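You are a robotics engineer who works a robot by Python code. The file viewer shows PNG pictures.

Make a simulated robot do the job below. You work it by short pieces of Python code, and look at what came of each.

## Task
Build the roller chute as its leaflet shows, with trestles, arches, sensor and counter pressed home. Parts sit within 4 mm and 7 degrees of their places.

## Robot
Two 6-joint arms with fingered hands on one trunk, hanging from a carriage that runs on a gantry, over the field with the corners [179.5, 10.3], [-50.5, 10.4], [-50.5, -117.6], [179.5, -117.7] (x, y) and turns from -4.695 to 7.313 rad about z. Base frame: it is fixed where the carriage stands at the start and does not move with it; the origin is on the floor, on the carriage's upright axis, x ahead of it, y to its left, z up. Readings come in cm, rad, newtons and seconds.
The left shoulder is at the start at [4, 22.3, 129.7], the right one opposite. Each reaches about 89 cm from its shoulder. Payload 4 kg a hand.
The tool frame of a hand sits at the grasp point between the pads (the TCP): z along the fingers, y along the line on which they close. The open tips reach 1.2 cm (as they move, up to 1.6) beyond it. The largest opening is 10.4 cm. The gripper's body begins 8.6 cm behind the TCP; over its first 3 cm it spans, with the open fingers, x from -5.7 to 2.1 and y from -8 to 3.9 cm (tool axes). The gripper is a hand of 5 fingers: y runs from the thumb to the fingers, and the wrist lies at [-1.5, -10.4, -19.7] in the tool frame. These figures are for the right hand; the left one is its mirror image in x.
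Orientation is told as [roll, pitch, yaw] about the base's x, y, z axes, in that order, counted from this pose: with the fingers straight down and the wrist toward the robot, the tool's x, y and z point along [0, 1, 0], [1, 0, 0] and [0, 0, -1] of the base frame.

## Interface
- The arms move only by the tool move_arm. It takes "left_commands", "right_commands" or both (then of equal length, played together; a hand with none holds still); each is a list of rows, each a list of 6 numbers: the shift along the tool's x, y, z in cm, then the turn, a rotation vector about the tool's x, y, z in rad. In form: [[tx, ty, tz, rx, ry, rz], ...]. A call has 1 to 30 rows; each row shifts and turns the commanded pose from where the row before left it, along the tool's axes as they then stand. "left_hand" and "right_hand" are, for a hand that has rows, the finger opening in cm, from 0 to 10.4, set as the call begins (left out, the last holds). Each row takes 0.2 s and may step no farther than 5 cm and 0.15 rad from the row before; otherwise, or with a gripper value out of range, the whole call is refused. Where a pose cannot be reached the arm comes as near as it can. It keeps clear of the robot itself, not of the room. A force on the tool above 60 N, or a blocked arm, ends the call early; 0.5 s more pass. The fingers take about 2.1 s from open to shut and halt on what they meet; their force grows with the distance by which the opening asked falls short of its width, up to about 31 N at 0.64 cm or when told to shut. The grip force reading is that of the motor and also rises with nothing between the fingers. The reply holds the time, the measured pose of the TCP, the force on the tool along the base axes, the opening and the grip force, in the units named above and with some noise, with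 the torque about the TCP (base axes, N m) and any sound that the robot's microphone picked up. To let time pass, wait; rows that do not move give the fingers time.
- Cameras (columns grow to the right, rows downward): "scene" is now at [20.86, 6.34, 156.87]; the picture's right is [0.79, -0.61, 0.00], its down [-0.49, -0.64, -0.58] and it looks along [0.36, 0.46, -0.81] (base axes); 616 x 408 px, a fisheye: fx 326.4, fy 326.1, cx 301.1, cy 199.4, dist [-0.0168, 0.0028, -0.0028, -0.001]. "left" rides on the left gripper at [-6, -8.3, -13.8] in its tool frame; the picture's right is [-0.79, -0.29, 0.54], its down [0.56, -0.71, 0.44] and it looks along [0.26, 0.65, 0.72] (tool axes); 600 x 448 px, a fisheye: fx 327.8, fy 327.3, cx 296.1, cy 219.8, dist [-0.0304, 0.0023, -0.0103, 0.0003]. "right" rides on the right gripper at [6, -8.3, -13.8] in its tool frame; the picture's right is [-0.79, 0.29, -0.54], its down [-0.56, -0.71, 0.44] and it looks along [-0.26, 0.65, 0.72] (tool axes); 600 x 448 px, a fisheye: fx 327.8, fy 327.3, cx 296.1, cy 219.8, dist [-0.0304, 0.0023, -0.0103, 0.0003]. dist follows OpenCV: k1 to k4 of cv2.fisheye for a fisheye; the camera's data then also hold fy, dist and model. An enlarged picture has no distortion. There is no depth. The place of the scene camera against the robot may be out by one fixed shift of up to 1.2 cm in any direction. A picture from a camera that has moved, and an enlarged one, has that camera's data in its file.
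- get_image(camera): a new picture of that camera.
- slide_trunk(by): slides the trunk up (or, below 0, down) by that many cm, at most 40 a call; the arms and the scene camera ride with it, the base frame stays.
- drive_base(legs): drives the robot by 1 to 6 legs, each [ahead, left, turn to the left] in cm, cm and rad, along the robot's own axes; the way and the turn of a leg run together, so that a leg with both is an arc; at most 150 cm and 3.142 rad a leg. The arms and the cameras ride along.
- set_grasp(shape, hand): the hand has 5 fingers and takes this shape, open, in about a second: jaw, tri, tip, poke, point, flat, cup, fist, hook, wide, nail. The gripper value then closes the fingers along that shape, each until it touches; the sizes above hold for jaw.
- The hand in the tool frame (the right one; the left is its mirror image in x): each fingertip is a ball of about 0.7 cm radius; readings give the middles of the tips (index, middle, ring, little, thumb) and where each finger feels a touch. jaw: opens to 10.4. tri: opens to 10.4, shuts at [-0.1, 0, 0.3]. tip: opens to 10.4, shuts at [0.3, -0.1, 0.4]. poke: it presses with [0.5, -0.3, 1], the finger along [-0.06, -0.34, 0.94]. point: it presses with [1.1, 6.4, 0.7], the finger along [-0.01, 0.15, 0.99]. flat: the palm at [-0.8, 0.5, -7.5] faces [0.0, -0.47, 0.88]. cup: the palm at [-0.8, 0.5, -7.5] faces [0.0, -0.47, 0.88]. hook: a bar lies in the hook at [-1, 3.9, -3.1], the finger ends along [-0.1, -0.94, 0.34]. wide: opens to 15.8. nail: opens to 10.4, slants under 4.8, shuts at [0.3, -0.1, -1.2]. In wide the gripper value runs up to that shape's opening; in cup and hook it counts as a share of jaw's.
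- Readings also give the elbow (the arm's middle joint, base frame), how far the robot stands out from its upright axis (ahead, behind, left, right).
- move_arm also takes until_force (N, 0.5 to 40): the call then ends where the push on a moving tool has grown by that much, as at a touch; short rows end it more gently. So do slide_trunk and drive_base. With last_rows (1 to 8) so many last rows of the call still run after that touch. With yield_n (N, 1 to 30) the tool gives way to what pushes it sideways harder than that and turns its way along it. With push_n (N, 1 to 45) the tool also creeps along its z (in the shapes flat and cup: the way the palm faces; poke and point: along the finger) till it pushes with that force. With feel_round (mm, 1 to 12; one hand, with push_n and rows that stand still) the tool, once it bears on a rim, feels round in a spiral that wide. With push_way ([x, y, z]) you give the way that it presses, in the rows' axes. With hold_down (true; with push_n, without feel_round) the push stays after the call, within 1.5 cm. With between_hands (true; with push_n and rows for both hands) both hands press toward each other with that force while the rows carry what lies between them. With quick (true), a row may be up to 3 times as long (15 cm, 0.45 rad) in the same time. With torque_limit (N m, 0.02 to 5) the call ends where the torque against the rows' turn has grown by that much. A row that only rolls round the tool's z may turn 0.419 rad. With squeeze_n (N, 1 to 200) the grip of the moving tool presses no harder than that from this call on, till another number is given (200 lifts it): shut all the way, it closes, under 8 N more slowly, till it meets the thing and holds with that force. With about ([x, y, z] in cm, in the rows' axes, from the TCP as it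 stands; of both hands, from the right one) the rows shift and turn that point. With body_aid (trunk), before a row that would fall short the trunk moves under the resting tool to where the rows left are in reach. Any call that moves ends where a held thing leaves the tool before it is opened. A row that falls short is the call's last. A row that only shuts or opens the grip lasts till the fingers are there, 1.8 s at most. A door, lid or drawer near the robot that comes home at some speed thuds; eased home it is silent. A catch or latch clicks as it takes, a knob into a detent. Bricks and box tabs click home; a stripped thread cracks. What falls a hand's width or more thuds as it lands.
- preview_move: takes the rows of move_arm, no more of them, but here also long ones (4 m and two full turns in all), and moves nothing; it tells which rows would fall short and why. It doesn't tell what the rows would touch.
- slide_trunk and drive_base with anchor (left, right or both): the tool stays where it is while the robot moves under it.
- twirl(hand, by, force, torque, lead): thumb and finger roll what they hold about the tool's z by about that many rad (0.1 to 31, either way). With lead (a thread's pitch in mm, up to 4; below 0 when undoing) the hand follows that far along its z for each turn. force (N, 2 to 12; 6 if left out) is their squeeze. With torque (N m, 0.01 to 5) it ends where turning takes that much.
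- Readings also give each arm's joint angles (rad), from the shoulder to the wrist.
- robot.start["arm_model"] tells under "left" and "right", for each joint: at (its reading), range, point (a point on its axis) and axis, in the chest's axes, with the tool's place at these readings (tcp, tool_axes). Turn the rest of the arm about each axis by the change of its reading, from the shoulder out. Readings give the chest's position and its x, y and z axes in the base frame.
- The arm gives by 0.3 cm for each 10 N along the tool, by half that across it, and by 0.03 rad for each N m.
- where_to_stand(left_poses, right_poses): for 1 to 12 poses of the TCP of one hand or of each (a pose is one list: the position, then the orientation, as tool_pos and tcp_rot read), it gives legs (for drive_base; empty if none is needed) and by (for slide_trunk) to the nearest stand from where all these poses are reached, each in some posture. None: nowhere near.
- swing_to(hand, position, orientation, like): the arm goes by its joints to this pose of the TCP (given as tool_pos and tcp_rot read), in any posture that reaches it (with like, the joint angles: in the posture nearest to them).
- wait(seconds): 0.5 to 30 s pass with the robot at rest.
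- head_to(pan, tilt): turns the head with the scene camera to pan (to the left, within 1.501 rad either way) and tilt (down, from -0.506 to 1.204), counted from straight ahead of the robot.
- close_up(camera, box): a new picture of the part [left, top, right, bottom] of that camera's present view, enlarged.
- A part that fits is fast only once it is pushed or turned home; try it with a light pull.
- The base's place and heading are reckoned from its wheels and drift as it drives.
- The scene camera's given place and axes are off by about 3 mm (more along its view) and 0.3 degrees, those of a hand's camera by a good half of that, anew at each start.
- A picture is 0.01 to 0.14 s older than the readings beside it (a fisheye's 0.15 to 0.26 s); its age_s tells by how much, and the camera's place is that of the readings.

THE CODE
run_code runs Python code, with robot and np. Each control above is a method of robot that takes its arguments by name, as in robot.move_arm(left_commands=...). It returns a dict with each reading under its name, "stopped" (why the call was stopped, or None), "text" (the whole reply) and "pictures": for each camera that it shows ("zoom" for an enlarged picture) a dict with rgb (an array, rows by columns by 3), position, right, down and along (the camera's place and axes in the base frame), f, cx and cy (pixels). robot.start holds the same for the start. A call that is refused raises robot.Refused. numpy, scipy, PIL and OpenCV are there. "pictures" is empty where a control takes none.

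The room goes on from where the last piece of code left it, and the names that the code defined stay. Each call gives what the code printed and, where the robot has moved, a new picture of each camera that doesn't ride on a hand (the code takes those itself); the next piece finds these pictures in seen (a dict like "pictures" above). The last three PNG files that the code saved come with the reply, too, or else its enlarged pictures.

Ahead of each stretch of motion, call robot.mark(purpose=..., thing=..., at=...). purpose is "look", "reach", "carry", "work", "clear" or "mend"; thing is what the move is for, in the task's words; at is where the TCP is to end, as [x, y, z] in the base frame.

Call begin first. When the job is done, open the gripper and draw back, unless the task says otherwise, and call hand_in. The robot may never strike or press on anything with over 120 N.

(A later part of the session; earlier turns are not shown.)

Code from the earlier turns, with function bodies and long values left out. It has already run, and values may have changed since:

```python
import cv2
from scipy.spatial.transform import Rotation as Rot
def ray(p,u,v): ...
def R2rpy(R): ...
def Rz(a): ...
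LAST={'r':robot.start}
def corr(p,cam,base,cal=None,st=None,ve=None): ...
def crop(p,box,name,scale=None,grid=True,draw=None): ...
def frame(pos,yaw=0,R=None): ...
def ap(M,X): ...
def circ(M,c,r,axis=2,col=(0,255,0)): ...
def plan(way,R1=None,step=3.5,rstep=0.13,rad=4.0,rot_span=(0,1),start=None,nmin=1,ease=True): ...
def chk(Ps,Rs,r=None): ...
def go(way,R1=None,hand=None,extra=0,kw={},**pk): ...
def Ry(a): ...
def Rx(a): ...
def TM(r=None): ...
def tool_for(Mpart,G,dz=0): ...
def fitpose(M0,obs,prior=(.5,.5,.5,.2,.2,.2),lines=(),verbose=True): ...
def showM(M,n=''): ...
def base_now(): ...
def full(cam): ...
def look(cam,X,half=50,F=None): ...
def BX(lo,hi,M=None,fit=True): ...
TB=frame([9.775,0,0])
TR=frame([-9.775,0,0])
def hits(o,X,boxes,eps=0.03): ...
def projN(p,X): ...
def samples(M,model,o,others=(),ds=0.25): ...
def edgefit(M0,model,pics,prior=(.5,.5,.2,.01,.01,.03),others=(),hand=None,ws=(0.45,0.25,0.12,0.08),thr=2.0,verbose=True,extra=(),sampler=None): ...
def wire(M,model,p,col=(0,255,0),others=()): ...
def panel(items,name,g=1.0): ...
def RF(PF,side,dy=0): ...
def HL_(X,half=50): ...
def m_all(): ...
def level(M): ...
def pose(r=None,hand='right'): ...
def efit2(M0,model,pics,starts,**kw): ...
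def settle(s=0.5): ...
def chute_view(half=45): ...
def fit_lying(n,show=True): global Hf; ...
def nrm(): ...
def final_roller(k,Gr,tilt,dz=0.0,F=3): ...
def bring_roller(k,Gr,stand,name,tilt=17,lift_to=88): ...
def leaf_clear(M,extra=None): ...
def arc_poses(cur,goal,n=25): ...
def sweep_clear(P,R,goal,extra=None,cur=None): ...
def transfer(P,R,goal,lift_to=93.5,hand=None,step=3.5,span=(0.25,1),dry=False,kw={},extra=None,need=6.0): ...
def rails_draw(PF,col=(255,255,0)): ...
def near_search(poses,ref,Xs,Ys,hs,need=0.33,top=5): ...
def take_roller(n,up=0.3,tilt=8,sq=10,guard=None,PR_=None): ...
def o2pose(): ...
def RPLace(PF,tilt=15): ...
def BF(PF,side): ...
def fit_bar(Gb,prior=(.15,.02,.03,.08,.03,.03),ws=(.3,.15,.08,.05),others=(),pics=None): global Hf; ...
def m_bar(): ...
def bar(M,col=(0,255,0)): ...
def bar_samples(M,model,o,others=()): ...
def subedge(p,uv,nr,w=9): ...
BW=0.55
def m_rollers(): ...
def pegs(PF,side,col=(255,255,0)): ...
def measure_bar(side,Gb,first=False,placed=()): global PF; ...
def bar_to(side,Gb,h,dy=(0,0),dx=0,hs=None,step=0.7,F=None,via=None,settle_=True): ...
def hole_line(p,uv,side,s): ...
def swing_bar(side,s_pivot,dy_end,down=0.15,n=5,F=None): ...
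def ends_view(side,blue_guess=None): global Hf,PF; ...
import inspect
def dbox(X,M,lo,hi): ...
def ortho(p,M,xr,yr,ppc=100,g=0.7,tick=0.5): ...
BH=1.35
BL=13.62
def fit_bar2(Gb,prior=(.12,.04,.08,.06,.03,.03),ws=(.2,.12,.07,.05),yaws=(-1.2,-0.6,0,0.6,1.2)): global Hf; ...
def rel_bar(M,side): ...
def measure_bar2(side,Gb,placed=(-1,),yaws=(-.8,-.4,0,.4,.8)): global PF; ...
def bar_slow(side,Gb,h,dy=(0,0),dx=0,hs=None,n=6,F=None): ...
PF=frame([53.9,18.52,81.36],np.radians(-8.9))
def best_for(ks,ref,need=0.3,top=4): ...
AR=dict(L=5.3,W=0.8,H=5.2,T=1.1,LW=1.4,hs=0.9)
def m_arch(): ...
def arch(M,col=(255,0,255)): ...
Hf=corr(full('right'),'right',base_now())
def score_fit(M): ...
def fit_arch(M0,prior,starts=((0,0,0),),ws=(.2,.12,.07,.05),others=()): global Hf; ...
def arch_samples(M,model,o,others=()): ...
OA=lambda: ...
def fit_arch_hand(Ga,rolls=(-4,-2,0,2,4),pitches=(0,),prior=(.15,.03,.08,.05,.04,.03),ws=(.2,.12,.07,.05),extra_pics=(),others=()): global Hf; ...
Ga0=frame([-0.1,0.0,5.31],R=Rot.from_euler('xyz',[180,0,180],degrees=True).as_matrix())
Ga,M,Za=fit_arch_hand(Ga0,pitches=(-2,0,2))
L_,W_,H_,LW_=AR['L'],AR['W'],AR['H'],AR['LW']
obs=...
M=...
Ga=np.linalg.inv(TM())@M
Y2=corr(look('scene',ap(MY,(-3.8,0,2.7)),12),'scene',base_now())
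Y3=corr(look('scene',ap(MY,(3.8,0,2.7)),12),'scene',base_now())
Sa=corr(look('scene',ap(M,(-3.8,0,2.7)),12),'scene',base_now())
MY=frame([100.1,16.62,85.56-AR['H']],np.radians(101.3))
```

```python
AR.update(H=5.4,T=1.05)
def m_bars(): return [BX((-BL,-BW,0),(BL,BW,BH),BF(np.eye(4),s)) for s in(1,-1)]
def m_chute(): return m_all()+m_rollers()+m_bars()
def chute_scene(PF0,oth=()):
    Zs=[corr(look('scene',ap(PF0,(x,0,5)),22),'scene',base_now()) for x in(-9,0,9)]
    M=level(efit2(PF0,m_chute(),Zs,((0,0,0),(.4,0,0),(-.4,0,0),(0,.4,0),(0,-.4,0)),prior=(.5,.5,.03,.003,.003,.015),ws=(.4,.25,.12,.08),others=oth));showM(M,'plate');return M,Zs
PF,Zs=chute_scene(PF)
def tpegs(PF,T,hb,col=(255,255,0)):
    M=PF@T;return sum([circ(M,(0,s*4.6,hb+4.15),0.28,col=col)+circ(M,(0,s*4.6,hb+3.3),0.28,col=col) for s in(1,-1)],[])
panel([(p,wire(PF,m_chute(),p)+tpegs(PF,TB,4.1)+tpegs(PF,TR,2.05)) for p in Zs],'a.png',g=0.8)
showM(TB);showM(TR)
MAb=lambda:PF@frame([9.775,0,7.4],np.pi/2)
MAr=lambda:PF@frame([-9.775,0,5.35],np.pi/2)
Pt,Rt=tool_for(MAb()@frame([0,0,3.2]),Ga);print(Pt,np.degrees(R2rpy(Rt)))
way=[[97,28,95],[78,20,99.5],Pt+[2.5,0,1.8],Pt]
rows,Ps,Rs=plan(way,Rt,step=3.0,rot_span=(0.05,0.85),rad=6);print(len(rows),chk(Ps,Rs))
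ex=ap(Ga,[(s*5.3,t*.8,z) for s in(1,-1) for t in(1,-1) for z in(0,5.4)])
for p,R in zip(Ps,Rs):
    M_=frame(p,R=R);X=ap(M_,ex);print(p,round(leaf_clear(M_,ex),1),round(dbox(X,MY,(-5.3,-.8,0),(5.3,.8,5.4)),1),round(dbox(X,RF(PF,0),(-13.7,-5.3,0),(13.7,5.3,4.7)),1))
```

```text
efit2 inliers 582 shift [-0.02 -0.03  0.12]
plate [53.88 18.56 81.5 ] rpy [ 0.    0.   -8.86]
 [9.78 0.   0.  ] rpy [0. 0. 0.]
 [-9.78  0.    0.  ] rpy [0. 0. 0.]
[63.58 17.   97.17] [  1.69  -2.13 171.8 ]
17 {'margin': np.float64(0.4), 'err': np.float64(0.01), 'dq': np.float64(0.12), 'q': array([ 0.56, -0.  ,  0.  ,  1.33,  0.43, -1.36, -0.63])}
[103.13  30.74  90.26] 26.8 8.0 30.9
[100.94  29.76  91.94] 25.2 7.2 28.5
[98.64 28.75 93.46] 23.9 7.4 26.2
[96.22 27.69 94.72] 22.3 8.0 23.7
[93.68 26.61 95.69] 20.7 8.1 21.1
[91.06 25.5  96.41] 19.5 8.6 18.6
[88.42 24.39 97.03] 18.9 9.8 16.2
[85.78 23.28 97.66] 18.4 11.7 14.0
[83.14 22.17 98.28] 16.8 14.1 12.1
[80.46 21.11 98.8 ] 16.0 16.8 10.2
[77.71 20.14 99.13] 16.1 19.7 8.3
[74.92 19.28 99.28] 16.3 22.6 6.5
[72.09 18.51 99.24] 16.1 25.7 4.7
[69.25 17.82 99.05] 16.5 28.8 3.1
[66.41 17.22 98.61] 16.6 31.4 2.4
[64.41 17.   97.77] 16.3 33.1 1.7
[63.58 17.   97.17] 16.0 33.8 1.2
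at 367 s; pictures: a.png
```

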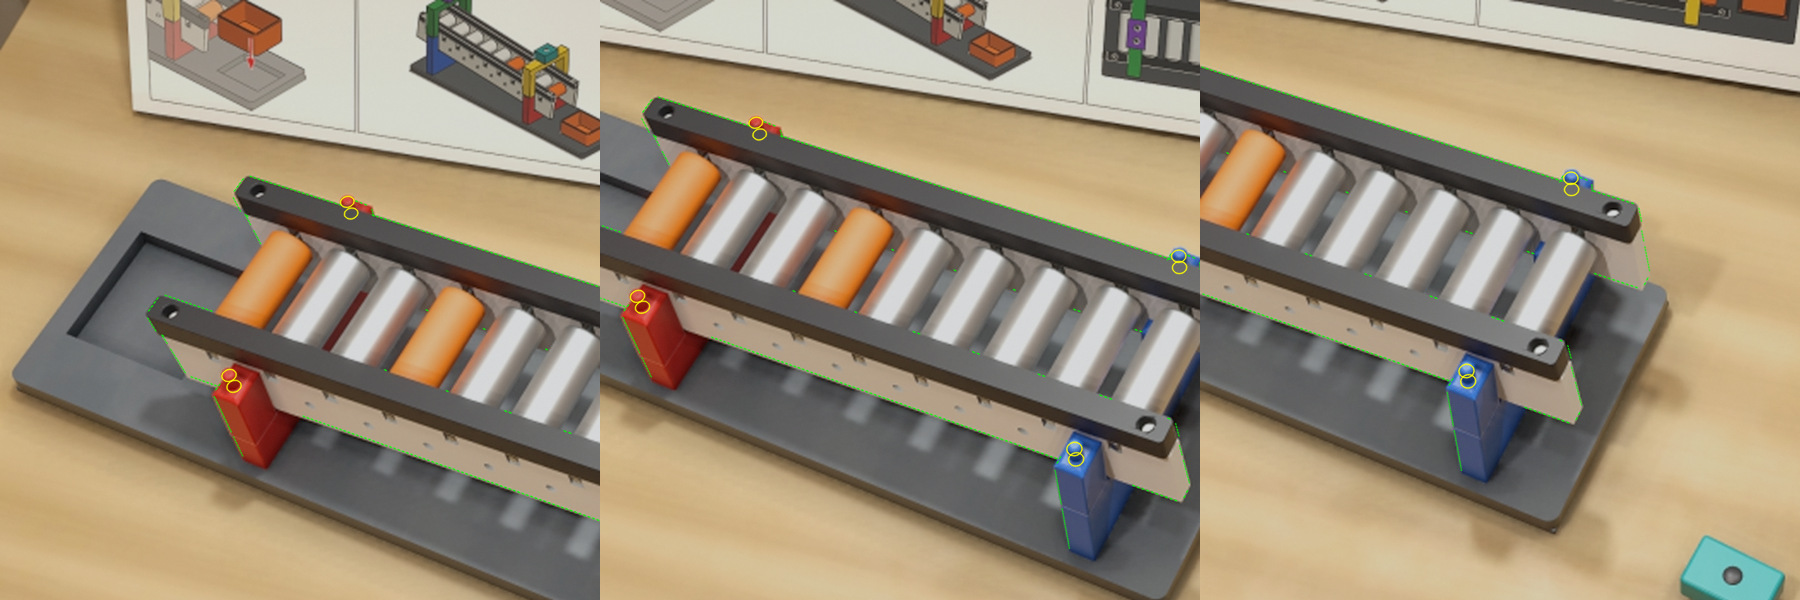

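```python
r=go(way,Rt,step=3.0,rot_span=(0.05,0.85),rad=6);settle()
Hf=corr(full('right'),'right',base_now());M=TM()@Ga
def arch_pics(M,MA):
    return [HL_(ap(MA,(-4.3,0,3.5)),55),HL_(ap(M,(-0.5,0,4.8)),45),HL_(ap(MA,(4.2,0,2)),45)]
Za=arch_pics(M,MAb())
panel([(p,arch(M)+tpegs(PF,TB,4.1)) for p in Za],'a.png',g=0.8)
Sa=corr(look('scene',ap(MAb(),(0,0,3)),18),'scene',base_now())
Zc=[HL_(ap(PF,(6,-4,5)),80),HL_(ap(PF,(-8,-3,5)),70)]
panel([(Sa,arch(M)+tpegs(PF,TB,4.1))]+[(p,wire(PF,m_chute(),p)) for p in Zc],'b.png',g=0.8)
```

```text
t 370.6 pos [63.55 17.21 97.27] rpy [  1.89  -1.89 171.89] F [-0.3, 0.7, -0.3] T [0.01, 0.01, 0.0] w 0.93 grip 14.0 stop None
   | right_touch: [[0.72, 0.84, 0.35], [-1.01, 0.8, 0.34], -, -, [-0.06, -0.82, 0.29]]
   | right joints allow a turn about the tool's z of: [2.443, -0.873]
at 371 s; pictures: scene, a.png, b.png
```

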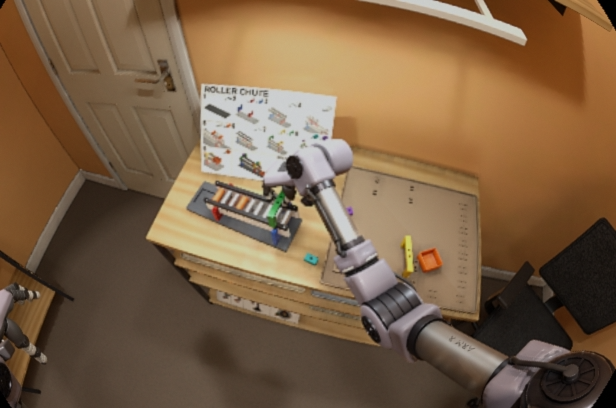

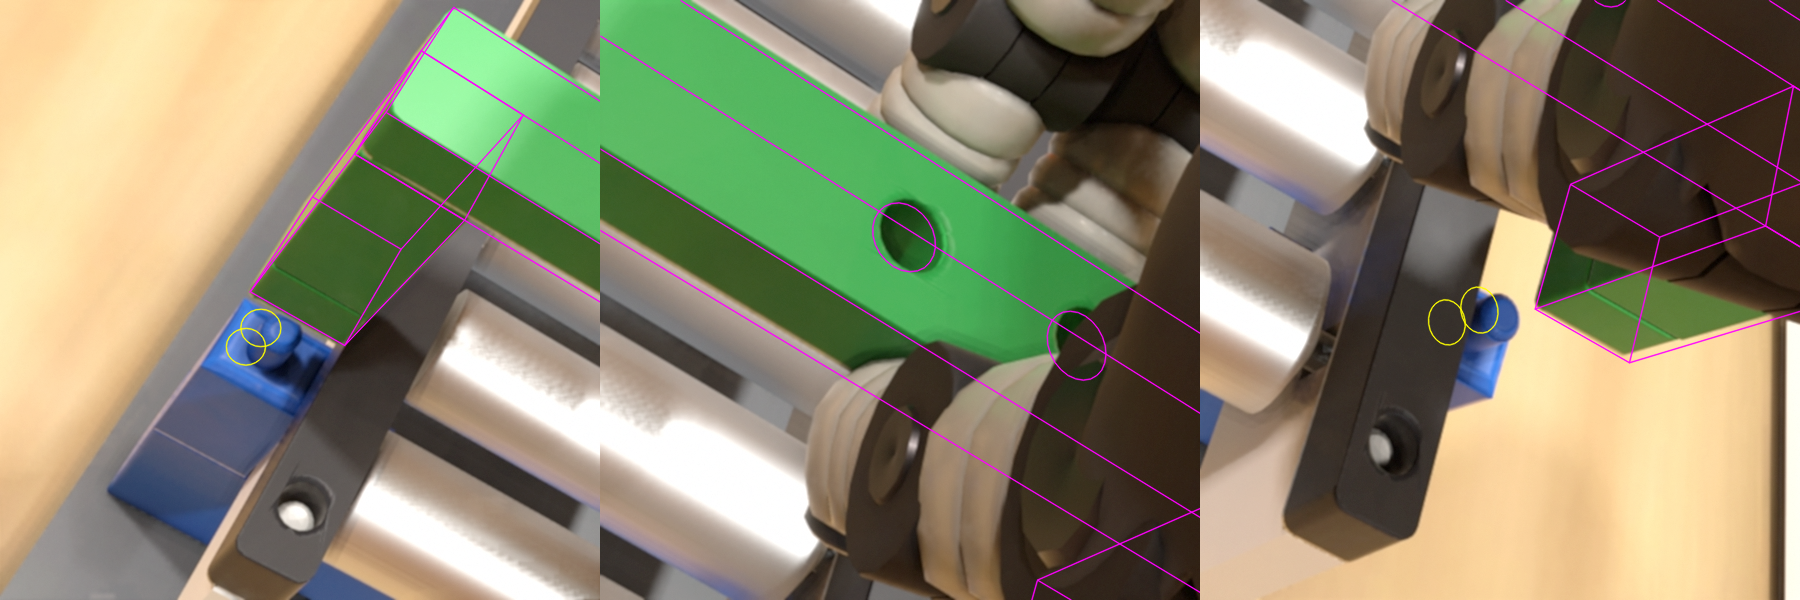

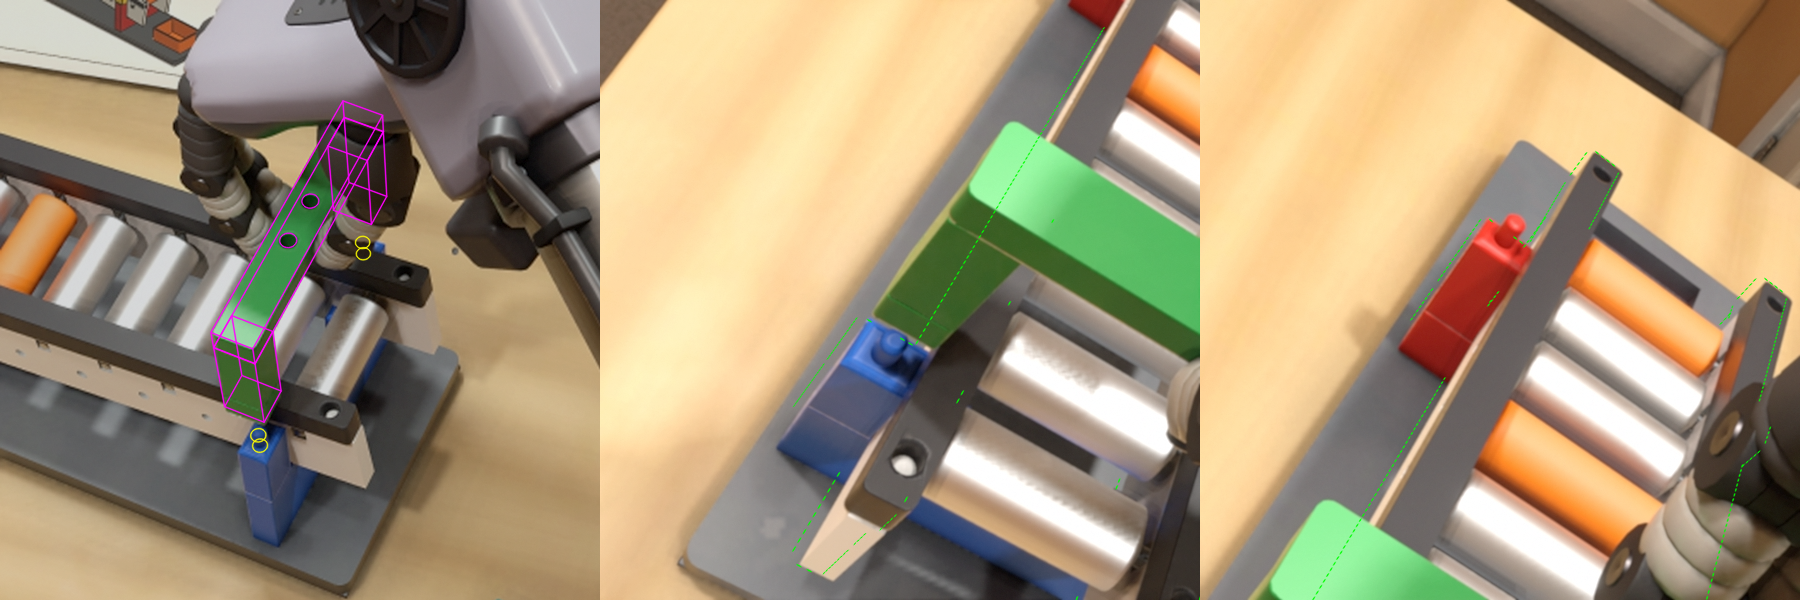

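```python
def fit_chute_hand(PF0,oth,xs=((6,-4,5,80),(-8,-3,5,70),(11,3,8,55)),starts=((0,0,0),(0,.3,0),(0,-.3,0),(.3,0,0),(-.3,0,0)),pz=.1):
    Zc=[HL_(ap(PF0,x[:3]),x[3]) for x in xs]
    M=level(efit2(PF0,m_chute(),Zc,starts,hand=Hf,prior=(.4,.4,pz,.003,.003,.015),ws=(.3,.2,.1,.06),others=oth));showM(M,'plate(hand)');return M,Zc
PFscene=PF.copy()
PF,Zc=fit_chute_hand(PFscene,[(M,b) for b in m_arch()])
L_,W_,H_,LW_=AR['L'],AR['W'],AR['H'],AR['LW']
obs=[(Za[0],(-L_,-W_,0),(249,293)),(Za[0],(-L_+LW_,-W_,0),(342,344)),(Za[0],(-L_,W_,H_),(457,4)),(Za[0],(-L_,-W_,H_),(389,109)),(Za[1],(-.9,0,H_),(310,234)),(Za[2],(L_-LW_,-W_,0),(334,305)),(Za[2],(L_,-W_,0),(428,357))]
M=fitpose(TM()@Ga,obs,prior=(.3,.3,.3,.2,.2,.1),lines=[(Za[1],(-5,-W_,H_),(5,-W_,H_),(100,204)),(Za[1],(-5,W_,H_),(5,W_,H_),(500,258)),(Za[2],(L_,-W_,0),(L_,-W_,3),(560,316))])
Ga=np.linalg.inv(TM())@M;showM(Ga);print('pinch',(Ga@OA())[:3,3])
def rel_arch(M,MA):
    rel=np.linalg.inv(MA)@M;f=ap(rel,[(-4.6,0,0),(4.6,0,0)])-[(-4.6,0,0),(4.6,0,0)];print('feet vs seats (along arch, across, height)',f.round(2).tolist(),'rpy',np.degrees(Rot.from_matrix(rel[:3,:3]).as_euler('xyz')).round(1));return f
rel_arch(M,MAb())
panel([(p,arch(M)+tpegs(PF,TB,4.1)+wire(PF,m_chute(),p,others=[(M,b) for b in m_arch()])) for p in [Za[0],Za[2],Zc[0]]],'a.png',g=0.8)
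Sb=corr(look('scene',ap(M,(-3,0,2.5)),10),'scene',base_now())
im=crop(Sb,[180,150,420,450],'b.png',scale=3,draw=arch(M))
```

```text
efit2 inliers 184 shift [-0.06  0.23 -0.09]
plate(hand) [53.87 18.79 81.4 ] rpy [ 0.    0.   -8.58]
shift [-0.04 -0.01  0.06] rot deg [-0.43  0.58  0.65] res [-1.6 -1.3  0.5  0.7 -1.   0.4  0.7  1.1  0.1 -1.2  0.4 -0.6  0.4 -0.2 -1.3  2.5  0.6]
 [-0.16 -0.15  5.01] rpy [ 177.44    1.1  -179.98]
pinch [-0.06  0.07  0.17]
feet vs seats (along arch, across, height) [[-0.05, 0.04, 3.44], [-0.05, 0.11, 3.31]] rpy [-0.5  0.8  0.4]
at 371 s; pictures: a.png, b.png
```

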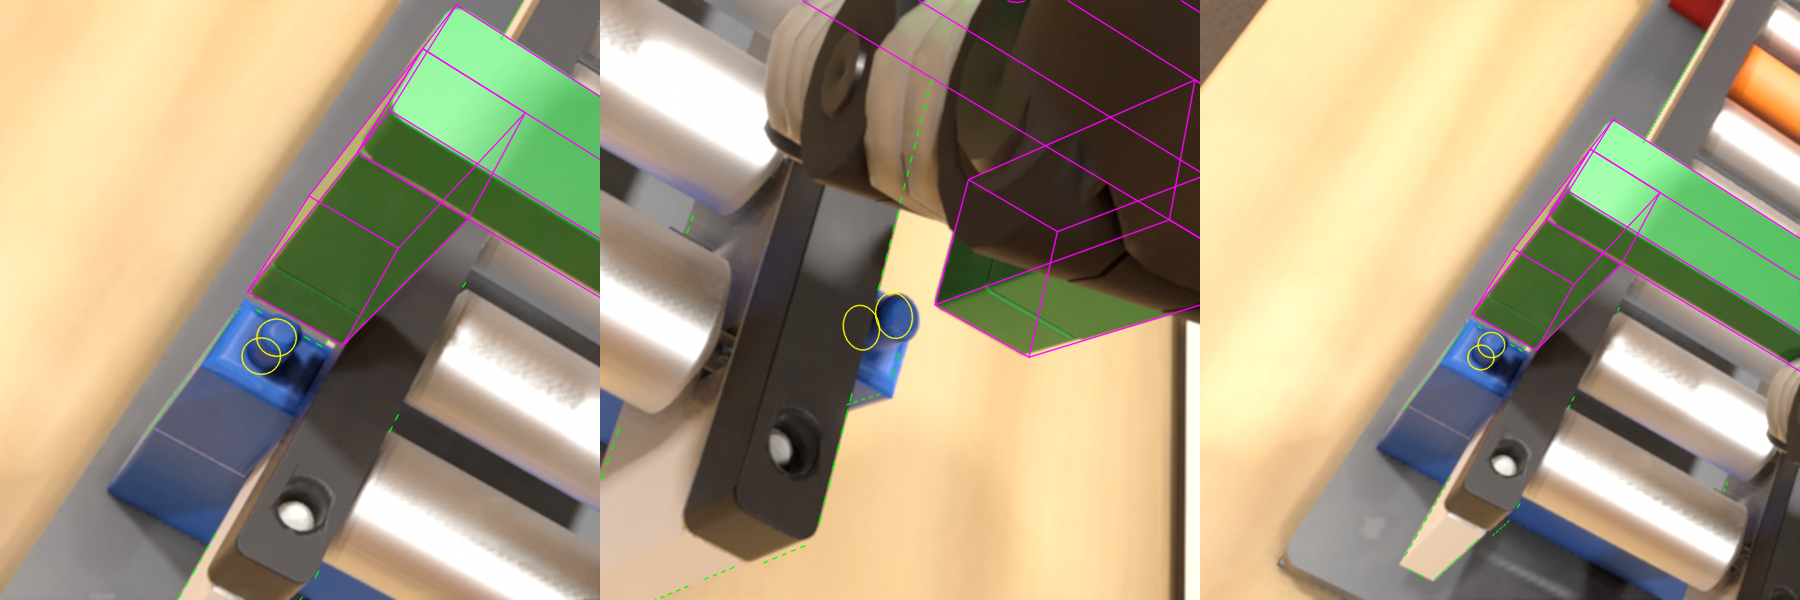

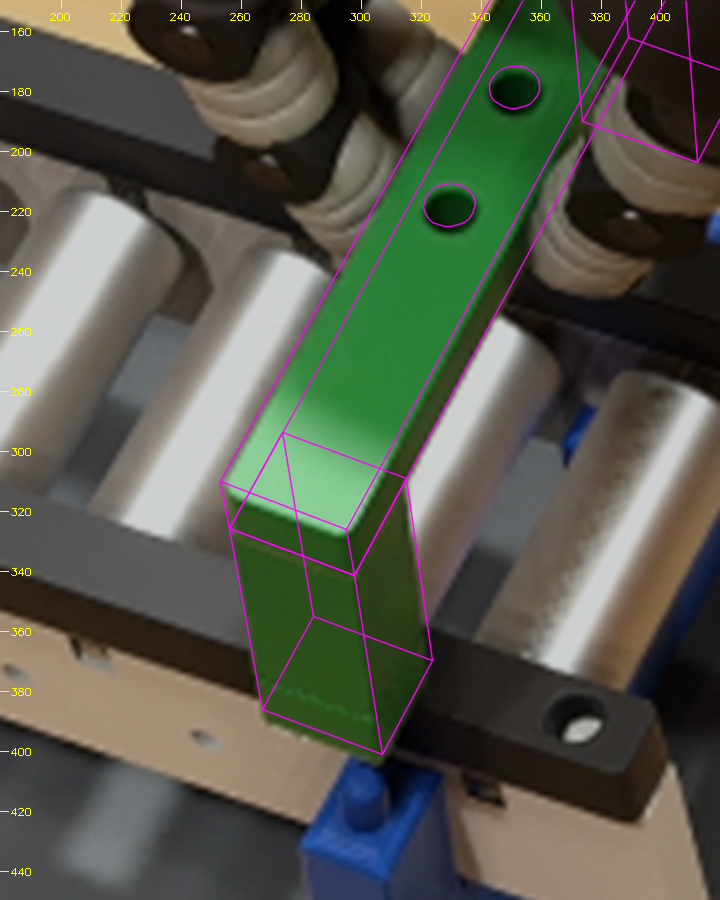

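```python
def arch_to(MA,Ga,hs,dx=0.02,dy=0,step=0.4,F=3):
    Pw=[tool_for(MA@frame([dx,dy,h]),Ga) for h in hs]
    r=go([p for p,_ in Pw],Pw[0][1],step=step,rad=0.15,rot_span=(0,0.4),ease=False,extra=1,kw={} if F is None else dict(until_force=F));settle();return r
r=arch_to(MAb(),Ga,(2.6,1.3))
Hf=corr(full('right'),'right',base_now());M=TM()@Ga
PF,Zc=fit_chute_hand(PF,[(M,b) for b in m_arch()],starts=((0,0,0),(0,.15,0),(0,-.15,0)),pz=.05)
rel_arch(M,MAb())
def feet_view(M,MA,T,hb):
    Z=[HL_(ap(MA,(-4.6,0,1.5)),28),HL_(ap(MA,(4.6,0,1.0)),28)]
    Sb=corr(look('scene',ap(MA,(-4,0,1.5)),10),'scene',base_now());Sb2=dict(Sb);Sb2['rgb']=cv2.resize(Sb['rgb'][208:408,208:408],None,fx=3,fy=3,interpolation=cv2.INTER_CUBIC)
    panel([(p,arch(M)+tpegs(PF,T,hb)) for p in Z]+[(Sb2,[])],'a.png',g=0.7);panel([(p,[]) for p in Z],'b.png',g=0.7);return Z
Z=feet_view(M,MAb(),TB,4.1)
```

```text
t 372.7 pos [63.99 17.09 95.07] rpy [  0.97  -2.29 171.37] F [0.5, -0.1, -0.1] T [0.01, -0.02, -0.01] w 0.98 grip 14.0 stop None
   | right_touch: [[0.67, 0.8, 0.33], [-1.04, 0.89, 0.34], -, -, [-0.03, -0.75, 0.25]]
   | right joints allow a turn about the tool's z of: [2.443, -0.873]
efit2 inliers 163 shift [-0.04 -0.13 -0.05]
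plate(hand) [53.83 18.65 81.35] rpy [ 0.    0.   -8.68]
feet vs seats (along arch, across, height) [[0.01, -0.12, 1.33], [0.01, -0.14, 1.34]] rpy [-0.2 -0.1 -0.1]
at 373 s; pictures: scene, a.png, b.png
```

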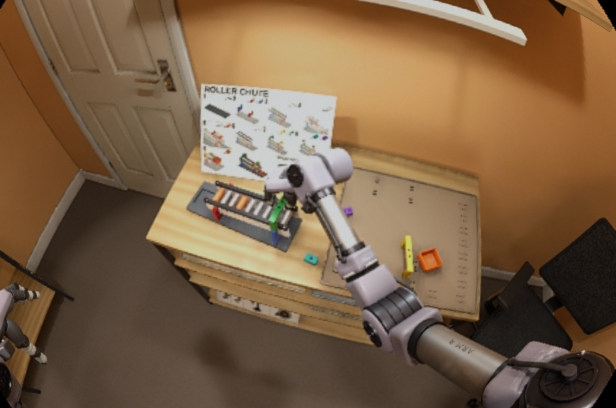

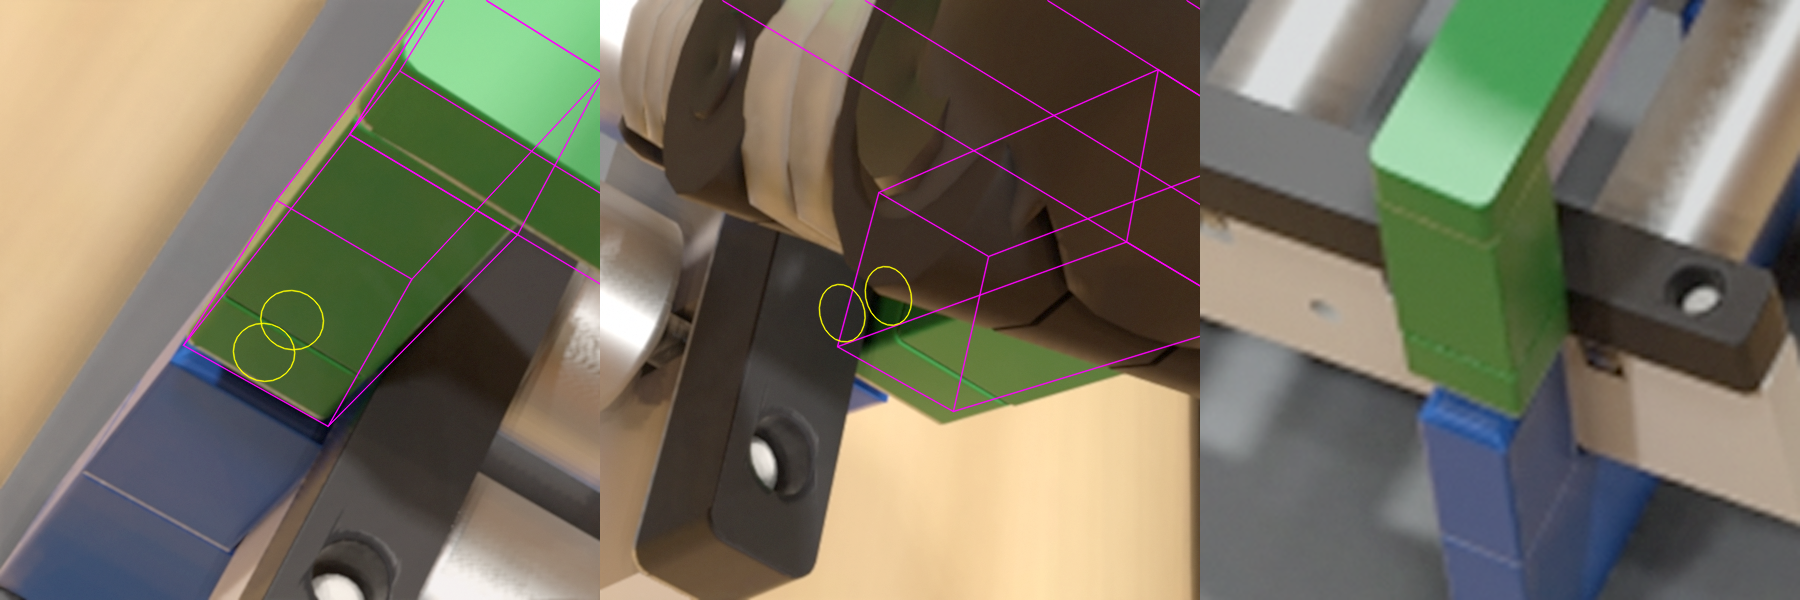

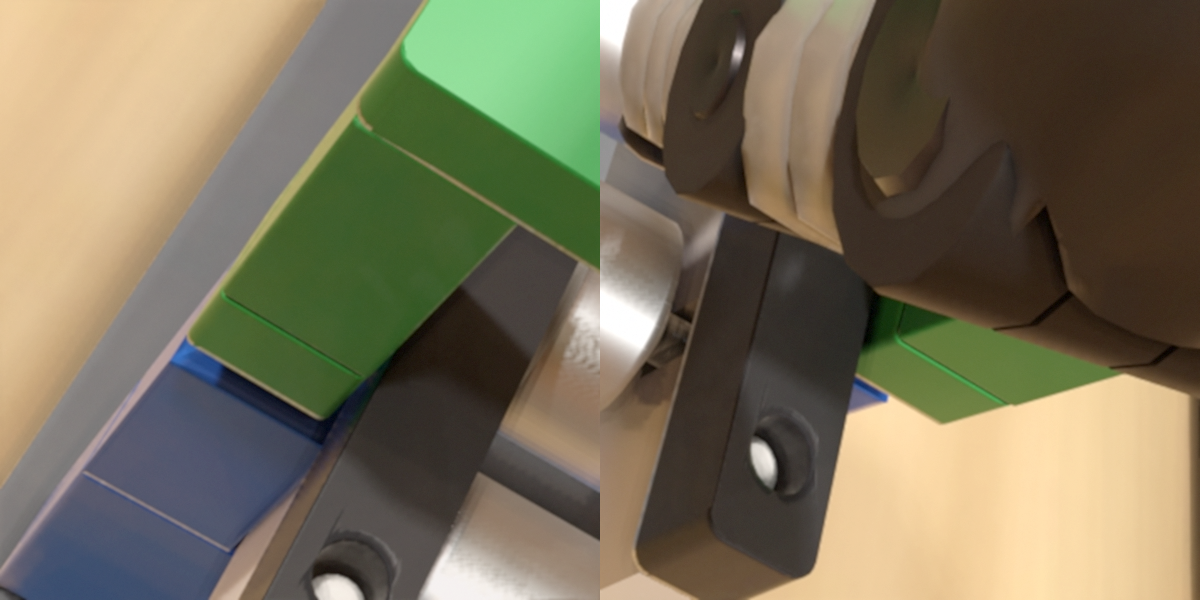

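```python
Zh=HL_(ap(M,(-1.5,0,4.8)),55)
obs=[(Z[0],(-L_,-W_,0),(185,341)),(Z[0],(-L_+LW_,-W_,0),(326,423)),(Z[0],(-L_,-W_,H_),(399,56)),(Z[1],(L_,-W_,0),(342,425))]
M1=fitpose(TM()@Ga,obs,prior=(.3,.3,.1,.05,.05,.1),lines=[(Z[0],(-5,-W_,H_),(5,-W_,H_),(560,160)),(Z[1],(L_,-W_,0),(L_,-W_,3),(520,375)),(Z[1],(L_,-W_,0),(L_-1,-W_,0),(262,379))])
for p,uv in[(Z[0],(226,296)),(Z[0],(358,374)),(Z[1],(298,341)),(Z[1],(406,404)),(Z[0],(372,128)),(Z[0],(516,224))]:
    o=ap(np.linalg.inv(M1),p['position']);d=M1[:3,:3].T@ray(p,*uv);print((o+d*(-W_-o[1])/d[1]).round(2))
SEAM=1.1
def arch_samples2(M,model,o,others=()):
    a=AR;L,W,H,LW,T=a['L'],a['W'],a['H'],a['LW'],a['T'];X=[];D=[]
    def seg(p,q,n):
        p=np.array(p,float);q=np.array(q,float)
        for t in (np.arange(n)+.5)/n:X.append(p+(q-p)*t);D.append((q-p)/np.linalg.norm(q-p))
    seg((-L+.2,-W,0),(-L+LW-.2,-W,0),12);seg((-L+.2,-W,SEAM),(-L+LW-.2,-W,SEAM),10)
    seg((-L+LW-.04,-W+.04,1.2),(-L+LW-.04,-W+.04,H-T-.2),14)
    seg((-L+.04,W-.04,.2),(-L+.04,W-.04,H-.3),10);seg((-L,-W+.2,0),(-L,W-.2,0),5)
    seg((-L+.2,-W,H-T),(-1.2,-W,H-T),20);seg((-L+.2,-W+.03,H-.03),(-.8,-W+.03,H-.03),20);seg((-L+.2,W-.02,H-.02),(.3,W-.02,H-.02),24)
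    seg((-L+.03,-W+.2,H-.03),(-L+.03,W-.2,H-.03),8)
    for t in np.linspace(0,2*np.pi,21)[:-1]:X.append((-.9+.3*np.cos(t),.3*np.sin(t),H));D.append((-np.sin(t),np.cos(t),0))
    seg((L-LW+.35,-W,0),(L-.2,-W,0),12);seg((L-LW+.2,-W,SEAM),(L-.2,-W,SEAM),12);seg((L-.04,-W+.04,.2),(L-.04,-W+.04,2.6),16)
    X=np.array(X,float);D=np.array(D,float)
    k=~hits(o,ap(M,X),list(others)) if len(others) else np.ones(len(X),bool)
    return X[k],D[k]
panel([(p,arch(M1)) for p in Z+[Zh]],'a.png',g=0.7)
G1_=np.linalg.inv(TM())@M1;showM(G1_);print((G1_@OA())[:3,3]);rel_arch(M1,MAb())
```

```text
shift [ 0.   -0.04 -0.08] rot deg [-0.59 -0.27 -1.42] res [-0.8 -1.7  0.  -0.3  0.2  1.4  2.1  2.7 -0.1 -2.6 -0.6]
[-5.26 -0.8   1.07]
[-4.01 -0.8   1.08]
[ 4.01 -0.8   1.05]
[ 5.26 -0.8   1.08]
[-5.17 -0.8   4.45]
[-3.92 -0.8   4.38]
 [-0.16 -0.19  5.1 ] rpy [ 176.88    1.45 -178.57]
[-0.05  0.08  0.25]
feet vs seats (along arch, across, height) [[0.02, -0.04, 1.22], [0.01, -0.29, 1.28]] rpy [-0.8 -0.3 -1.6]
at 373 s; pictures: a.png
```

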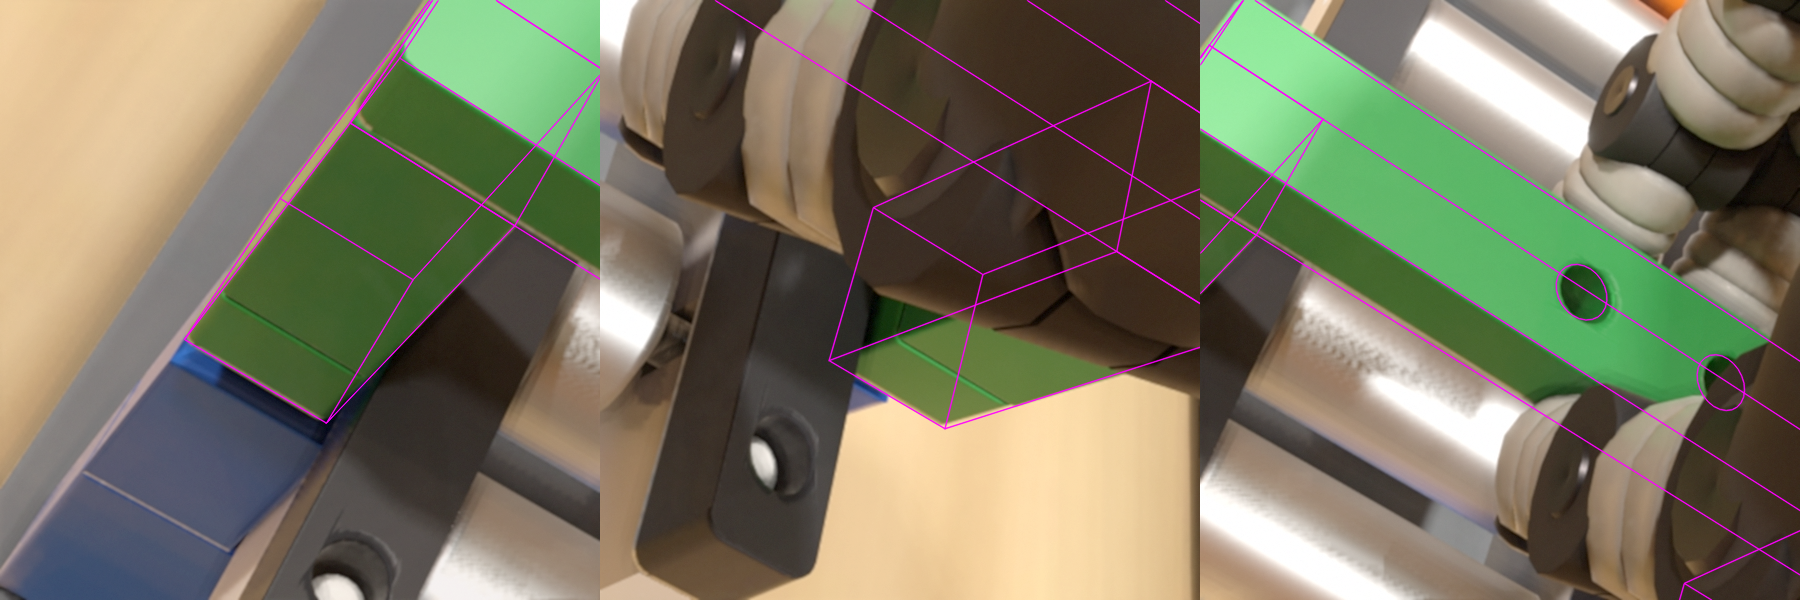

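```python
SEAM=1.07;AR.update(T=1.0)
def fit_arch2(Ga,yaws=(-2,-1,0,1,2),rolls=(0,),others=(),prior=(.15,.04,.06,.04,.03,.04),ws=(.12,.08,.05)):
    global Hf
    Hf=corr(full('right'),'right',base_now());M0=TM()@Ga
    Z=[HL_(ap(M0,(-4.5,0,2.6)),40),HL_(ap(M0,(-1.5,0,4.9)),50),HL_(ap(M0,(4.6,-.5,1)),28)]
    O=OA();Oi=np.linalg.inv(O);Gp=Ga@O
    def smp(Mp,model,o,others=()):
        X,D=arch_samples2(Mp@Oi,model,o,others);return ap(Oi,X),D
    best=None
    for yw in yaws:
      for rl in rolls:
        Mf=edgefit(TM()@Gp@frame([0,0,0],R=Rz(np.radians(yw))@Rx(rl)),m_arch(),Z,prior=prior,ws=ws,sampler=smp,verbose=False,others=others);sc=[]
        for p,X,q,nr,ppc in edgefit.meas: sc.append(int((np.abs(((projN(p,ap(Mf,X))-q)*nr).sum(1)/ppc)<0.025).sum()))
        if best is None or sum(sc)>best[0]:best=(sum(sc),Mf@Oi,sc)
    M=best[1];G2=np.linalg.inv(TM())@M;showM(G2,'arch in tool');print('inl',best[2],'pinch',(G2@O)[:3,3]);return G2,M,Z
Ga,M,Z=fit_arch2(G1_,yaws=(-.7,0,.7),others=[(PF,b) for b in m_bars()]);f=rel_arch(M,MAb())
assert abs(f[1,1]+0.29)<0.12
Pw,Rw=tool_for(MAb()@frame([0.02,0,1.15]),Ga)
r=go([Pw],Rw,nmin=5,kw=dict(until_force=3));settle()
Ga,M,Z=fit_arch2(Ga,others=[(PF,b) for b in m_bars()])
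PF,Zc=fit_chute_hand(PF,[(M,b) for b in m_arch()],starts=((0,0,0),(0,.15,0),(0,-.15,0)),pz=.04)
f=rel_arch(M,MAb());Z=feet_view(M,MAb(),TB,4.1)
```

```text
arch in tool [-0.21 -0.21  5.05] rpy [ 176.82    1.58 -178.65]
inl [62, 42, 37] pinch [-0.09  0.06  0.21]
feet vs seats (along arch, across, height) [[0.07, -0.07, 1.25], [0.07, -0.31, 1.33]] rpy [-0.9 -0.5 -1.5]
t 374.4 pos [63.7  17.16 95.08] rpy [  1.2   -3.27 172.8 ] F [-0.2, 0.2, -0.3] T [0.02, -0.03, 0.02] w 0.94 grip 14.0 stop None
   | right_touch: [[0.61, 0.84, 0.44], [-1.07, 0.85, 0.36], -, -, [-0.13, -0.8, 0.36]]
   | right joints allow a turn about the tool's z of: [2.443, -0.873]
arch in tool [-0.18 -0.23  5.04] rpy [176.7    0.59 179.77]
inl [63, 48, 34] pinch [-0.13  0.05  0.2 ]
efit2 inliers 187 shift [-0.01  0.04 -0.02]
plate(hand) [53.83 18.69 81.33] rpy [ 0.    0.   -8.64]
feet vs seats (along arch, across, height) [[0.05, -0.09, 1.22], [0.05, 0.18, 1.09]] rpy [-0.   0.8  1.7]
at 375 s; pictures: scene, a.png, b.png
```

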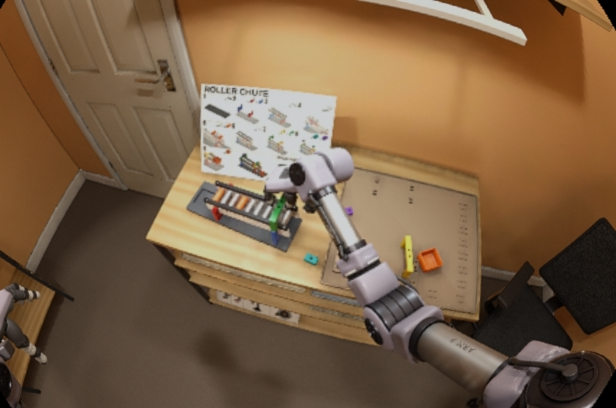

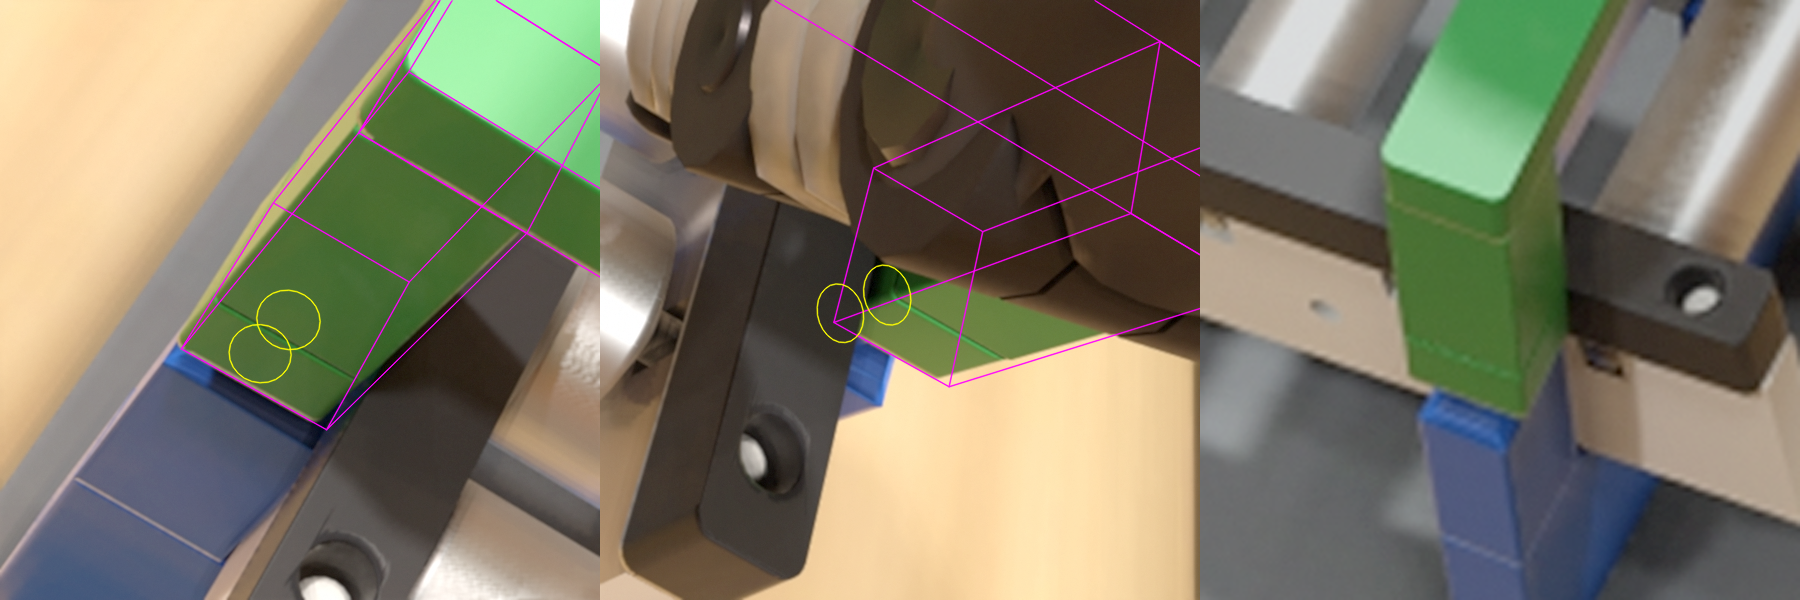

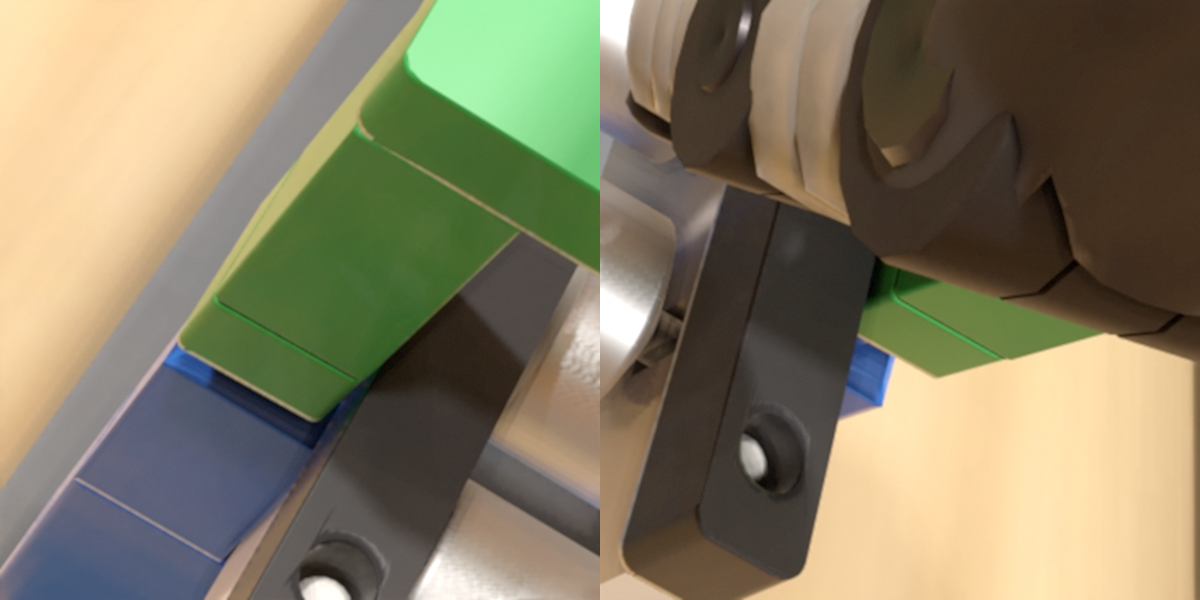

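```python
Gm=Ga@OA()@frame([-0.06,0,0],np.radians(-0.8))@np.linalg.inv(OA());showM(Gm)
Pw=[tool_for(MAb()@frame([0.02,0,h]),Gm) for h in(1.05,0.0)]
r=go([p for p,_ in Pw],Pw[0][1],step=0.15,rad=0.05,rot_span=(0,0.2),ease=False,extra=1,kw=dict(until_force=4));settle()
print(LAST['r']['right_mean force'],pose()[0])
Ga,M,Z=fit_arch2(Ga,others=[(PF,b) for b in m_bars()])
PF,Zc=fit_chute_hand(PF,[(M,b) for b in m_arch()],starts=((0,0,0),(0,.15,0),(0,-.15,0)),pz=.04)
f=rel_arch(M,MAb());Z=feet_view(M,MAb(),TB,4.1)
```

```text
[-0.12 -0.23  5.04] rpy [ 176.71    0.63 -179.43]
t 376.2 pos [63.46 17.23 94.94] rpy [  0.57  -3.61 172.  ] F [0.3, 0.2, -0.1] T [0.0, -0.02, -0.03] w 0.94 grip 13.4 stop stopped in row 4 (right hand): the force on the tool changed by as much as was asked; the commanded pose now lies on the row's line, as far along as the tool got
   | right_touch: [[0.68, 0.76, 0.39], [-0.97, 0.76, 0.39], -, -, [-0.08, -0.76, 0.31]]
   | right joints allow a turn about the tool's z of: [2.443, -0.873]
   | stopped in row 4 (right hand): the force on the tool changed by as much as was asked; the commanded pose now lies on the row's line, as far along as the tool got
[0.22, 0.06, 0.25] [63.4  17.1  94.81]
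arch in tool [-0.23 -0.23  5.02] rpy [176.86   1.54 179.98]
inl [62, 46, 35] pinch [-0.1   0.04  0.18]
efit2 inliers 164 shift [-0.09 -0.1  -0.  ]
plate(hand) [53.75 18.6  81.32] rpy [ 0.    0.   -8.55]
feet vs seats (along arch, across, height) [[0.13, 0.06, 0.99], [0.13, 0.15, 1.13]] rpy [ 0.5 -0.9  0.6]
at 377 s; pictures: scene, a.png, b.png
```

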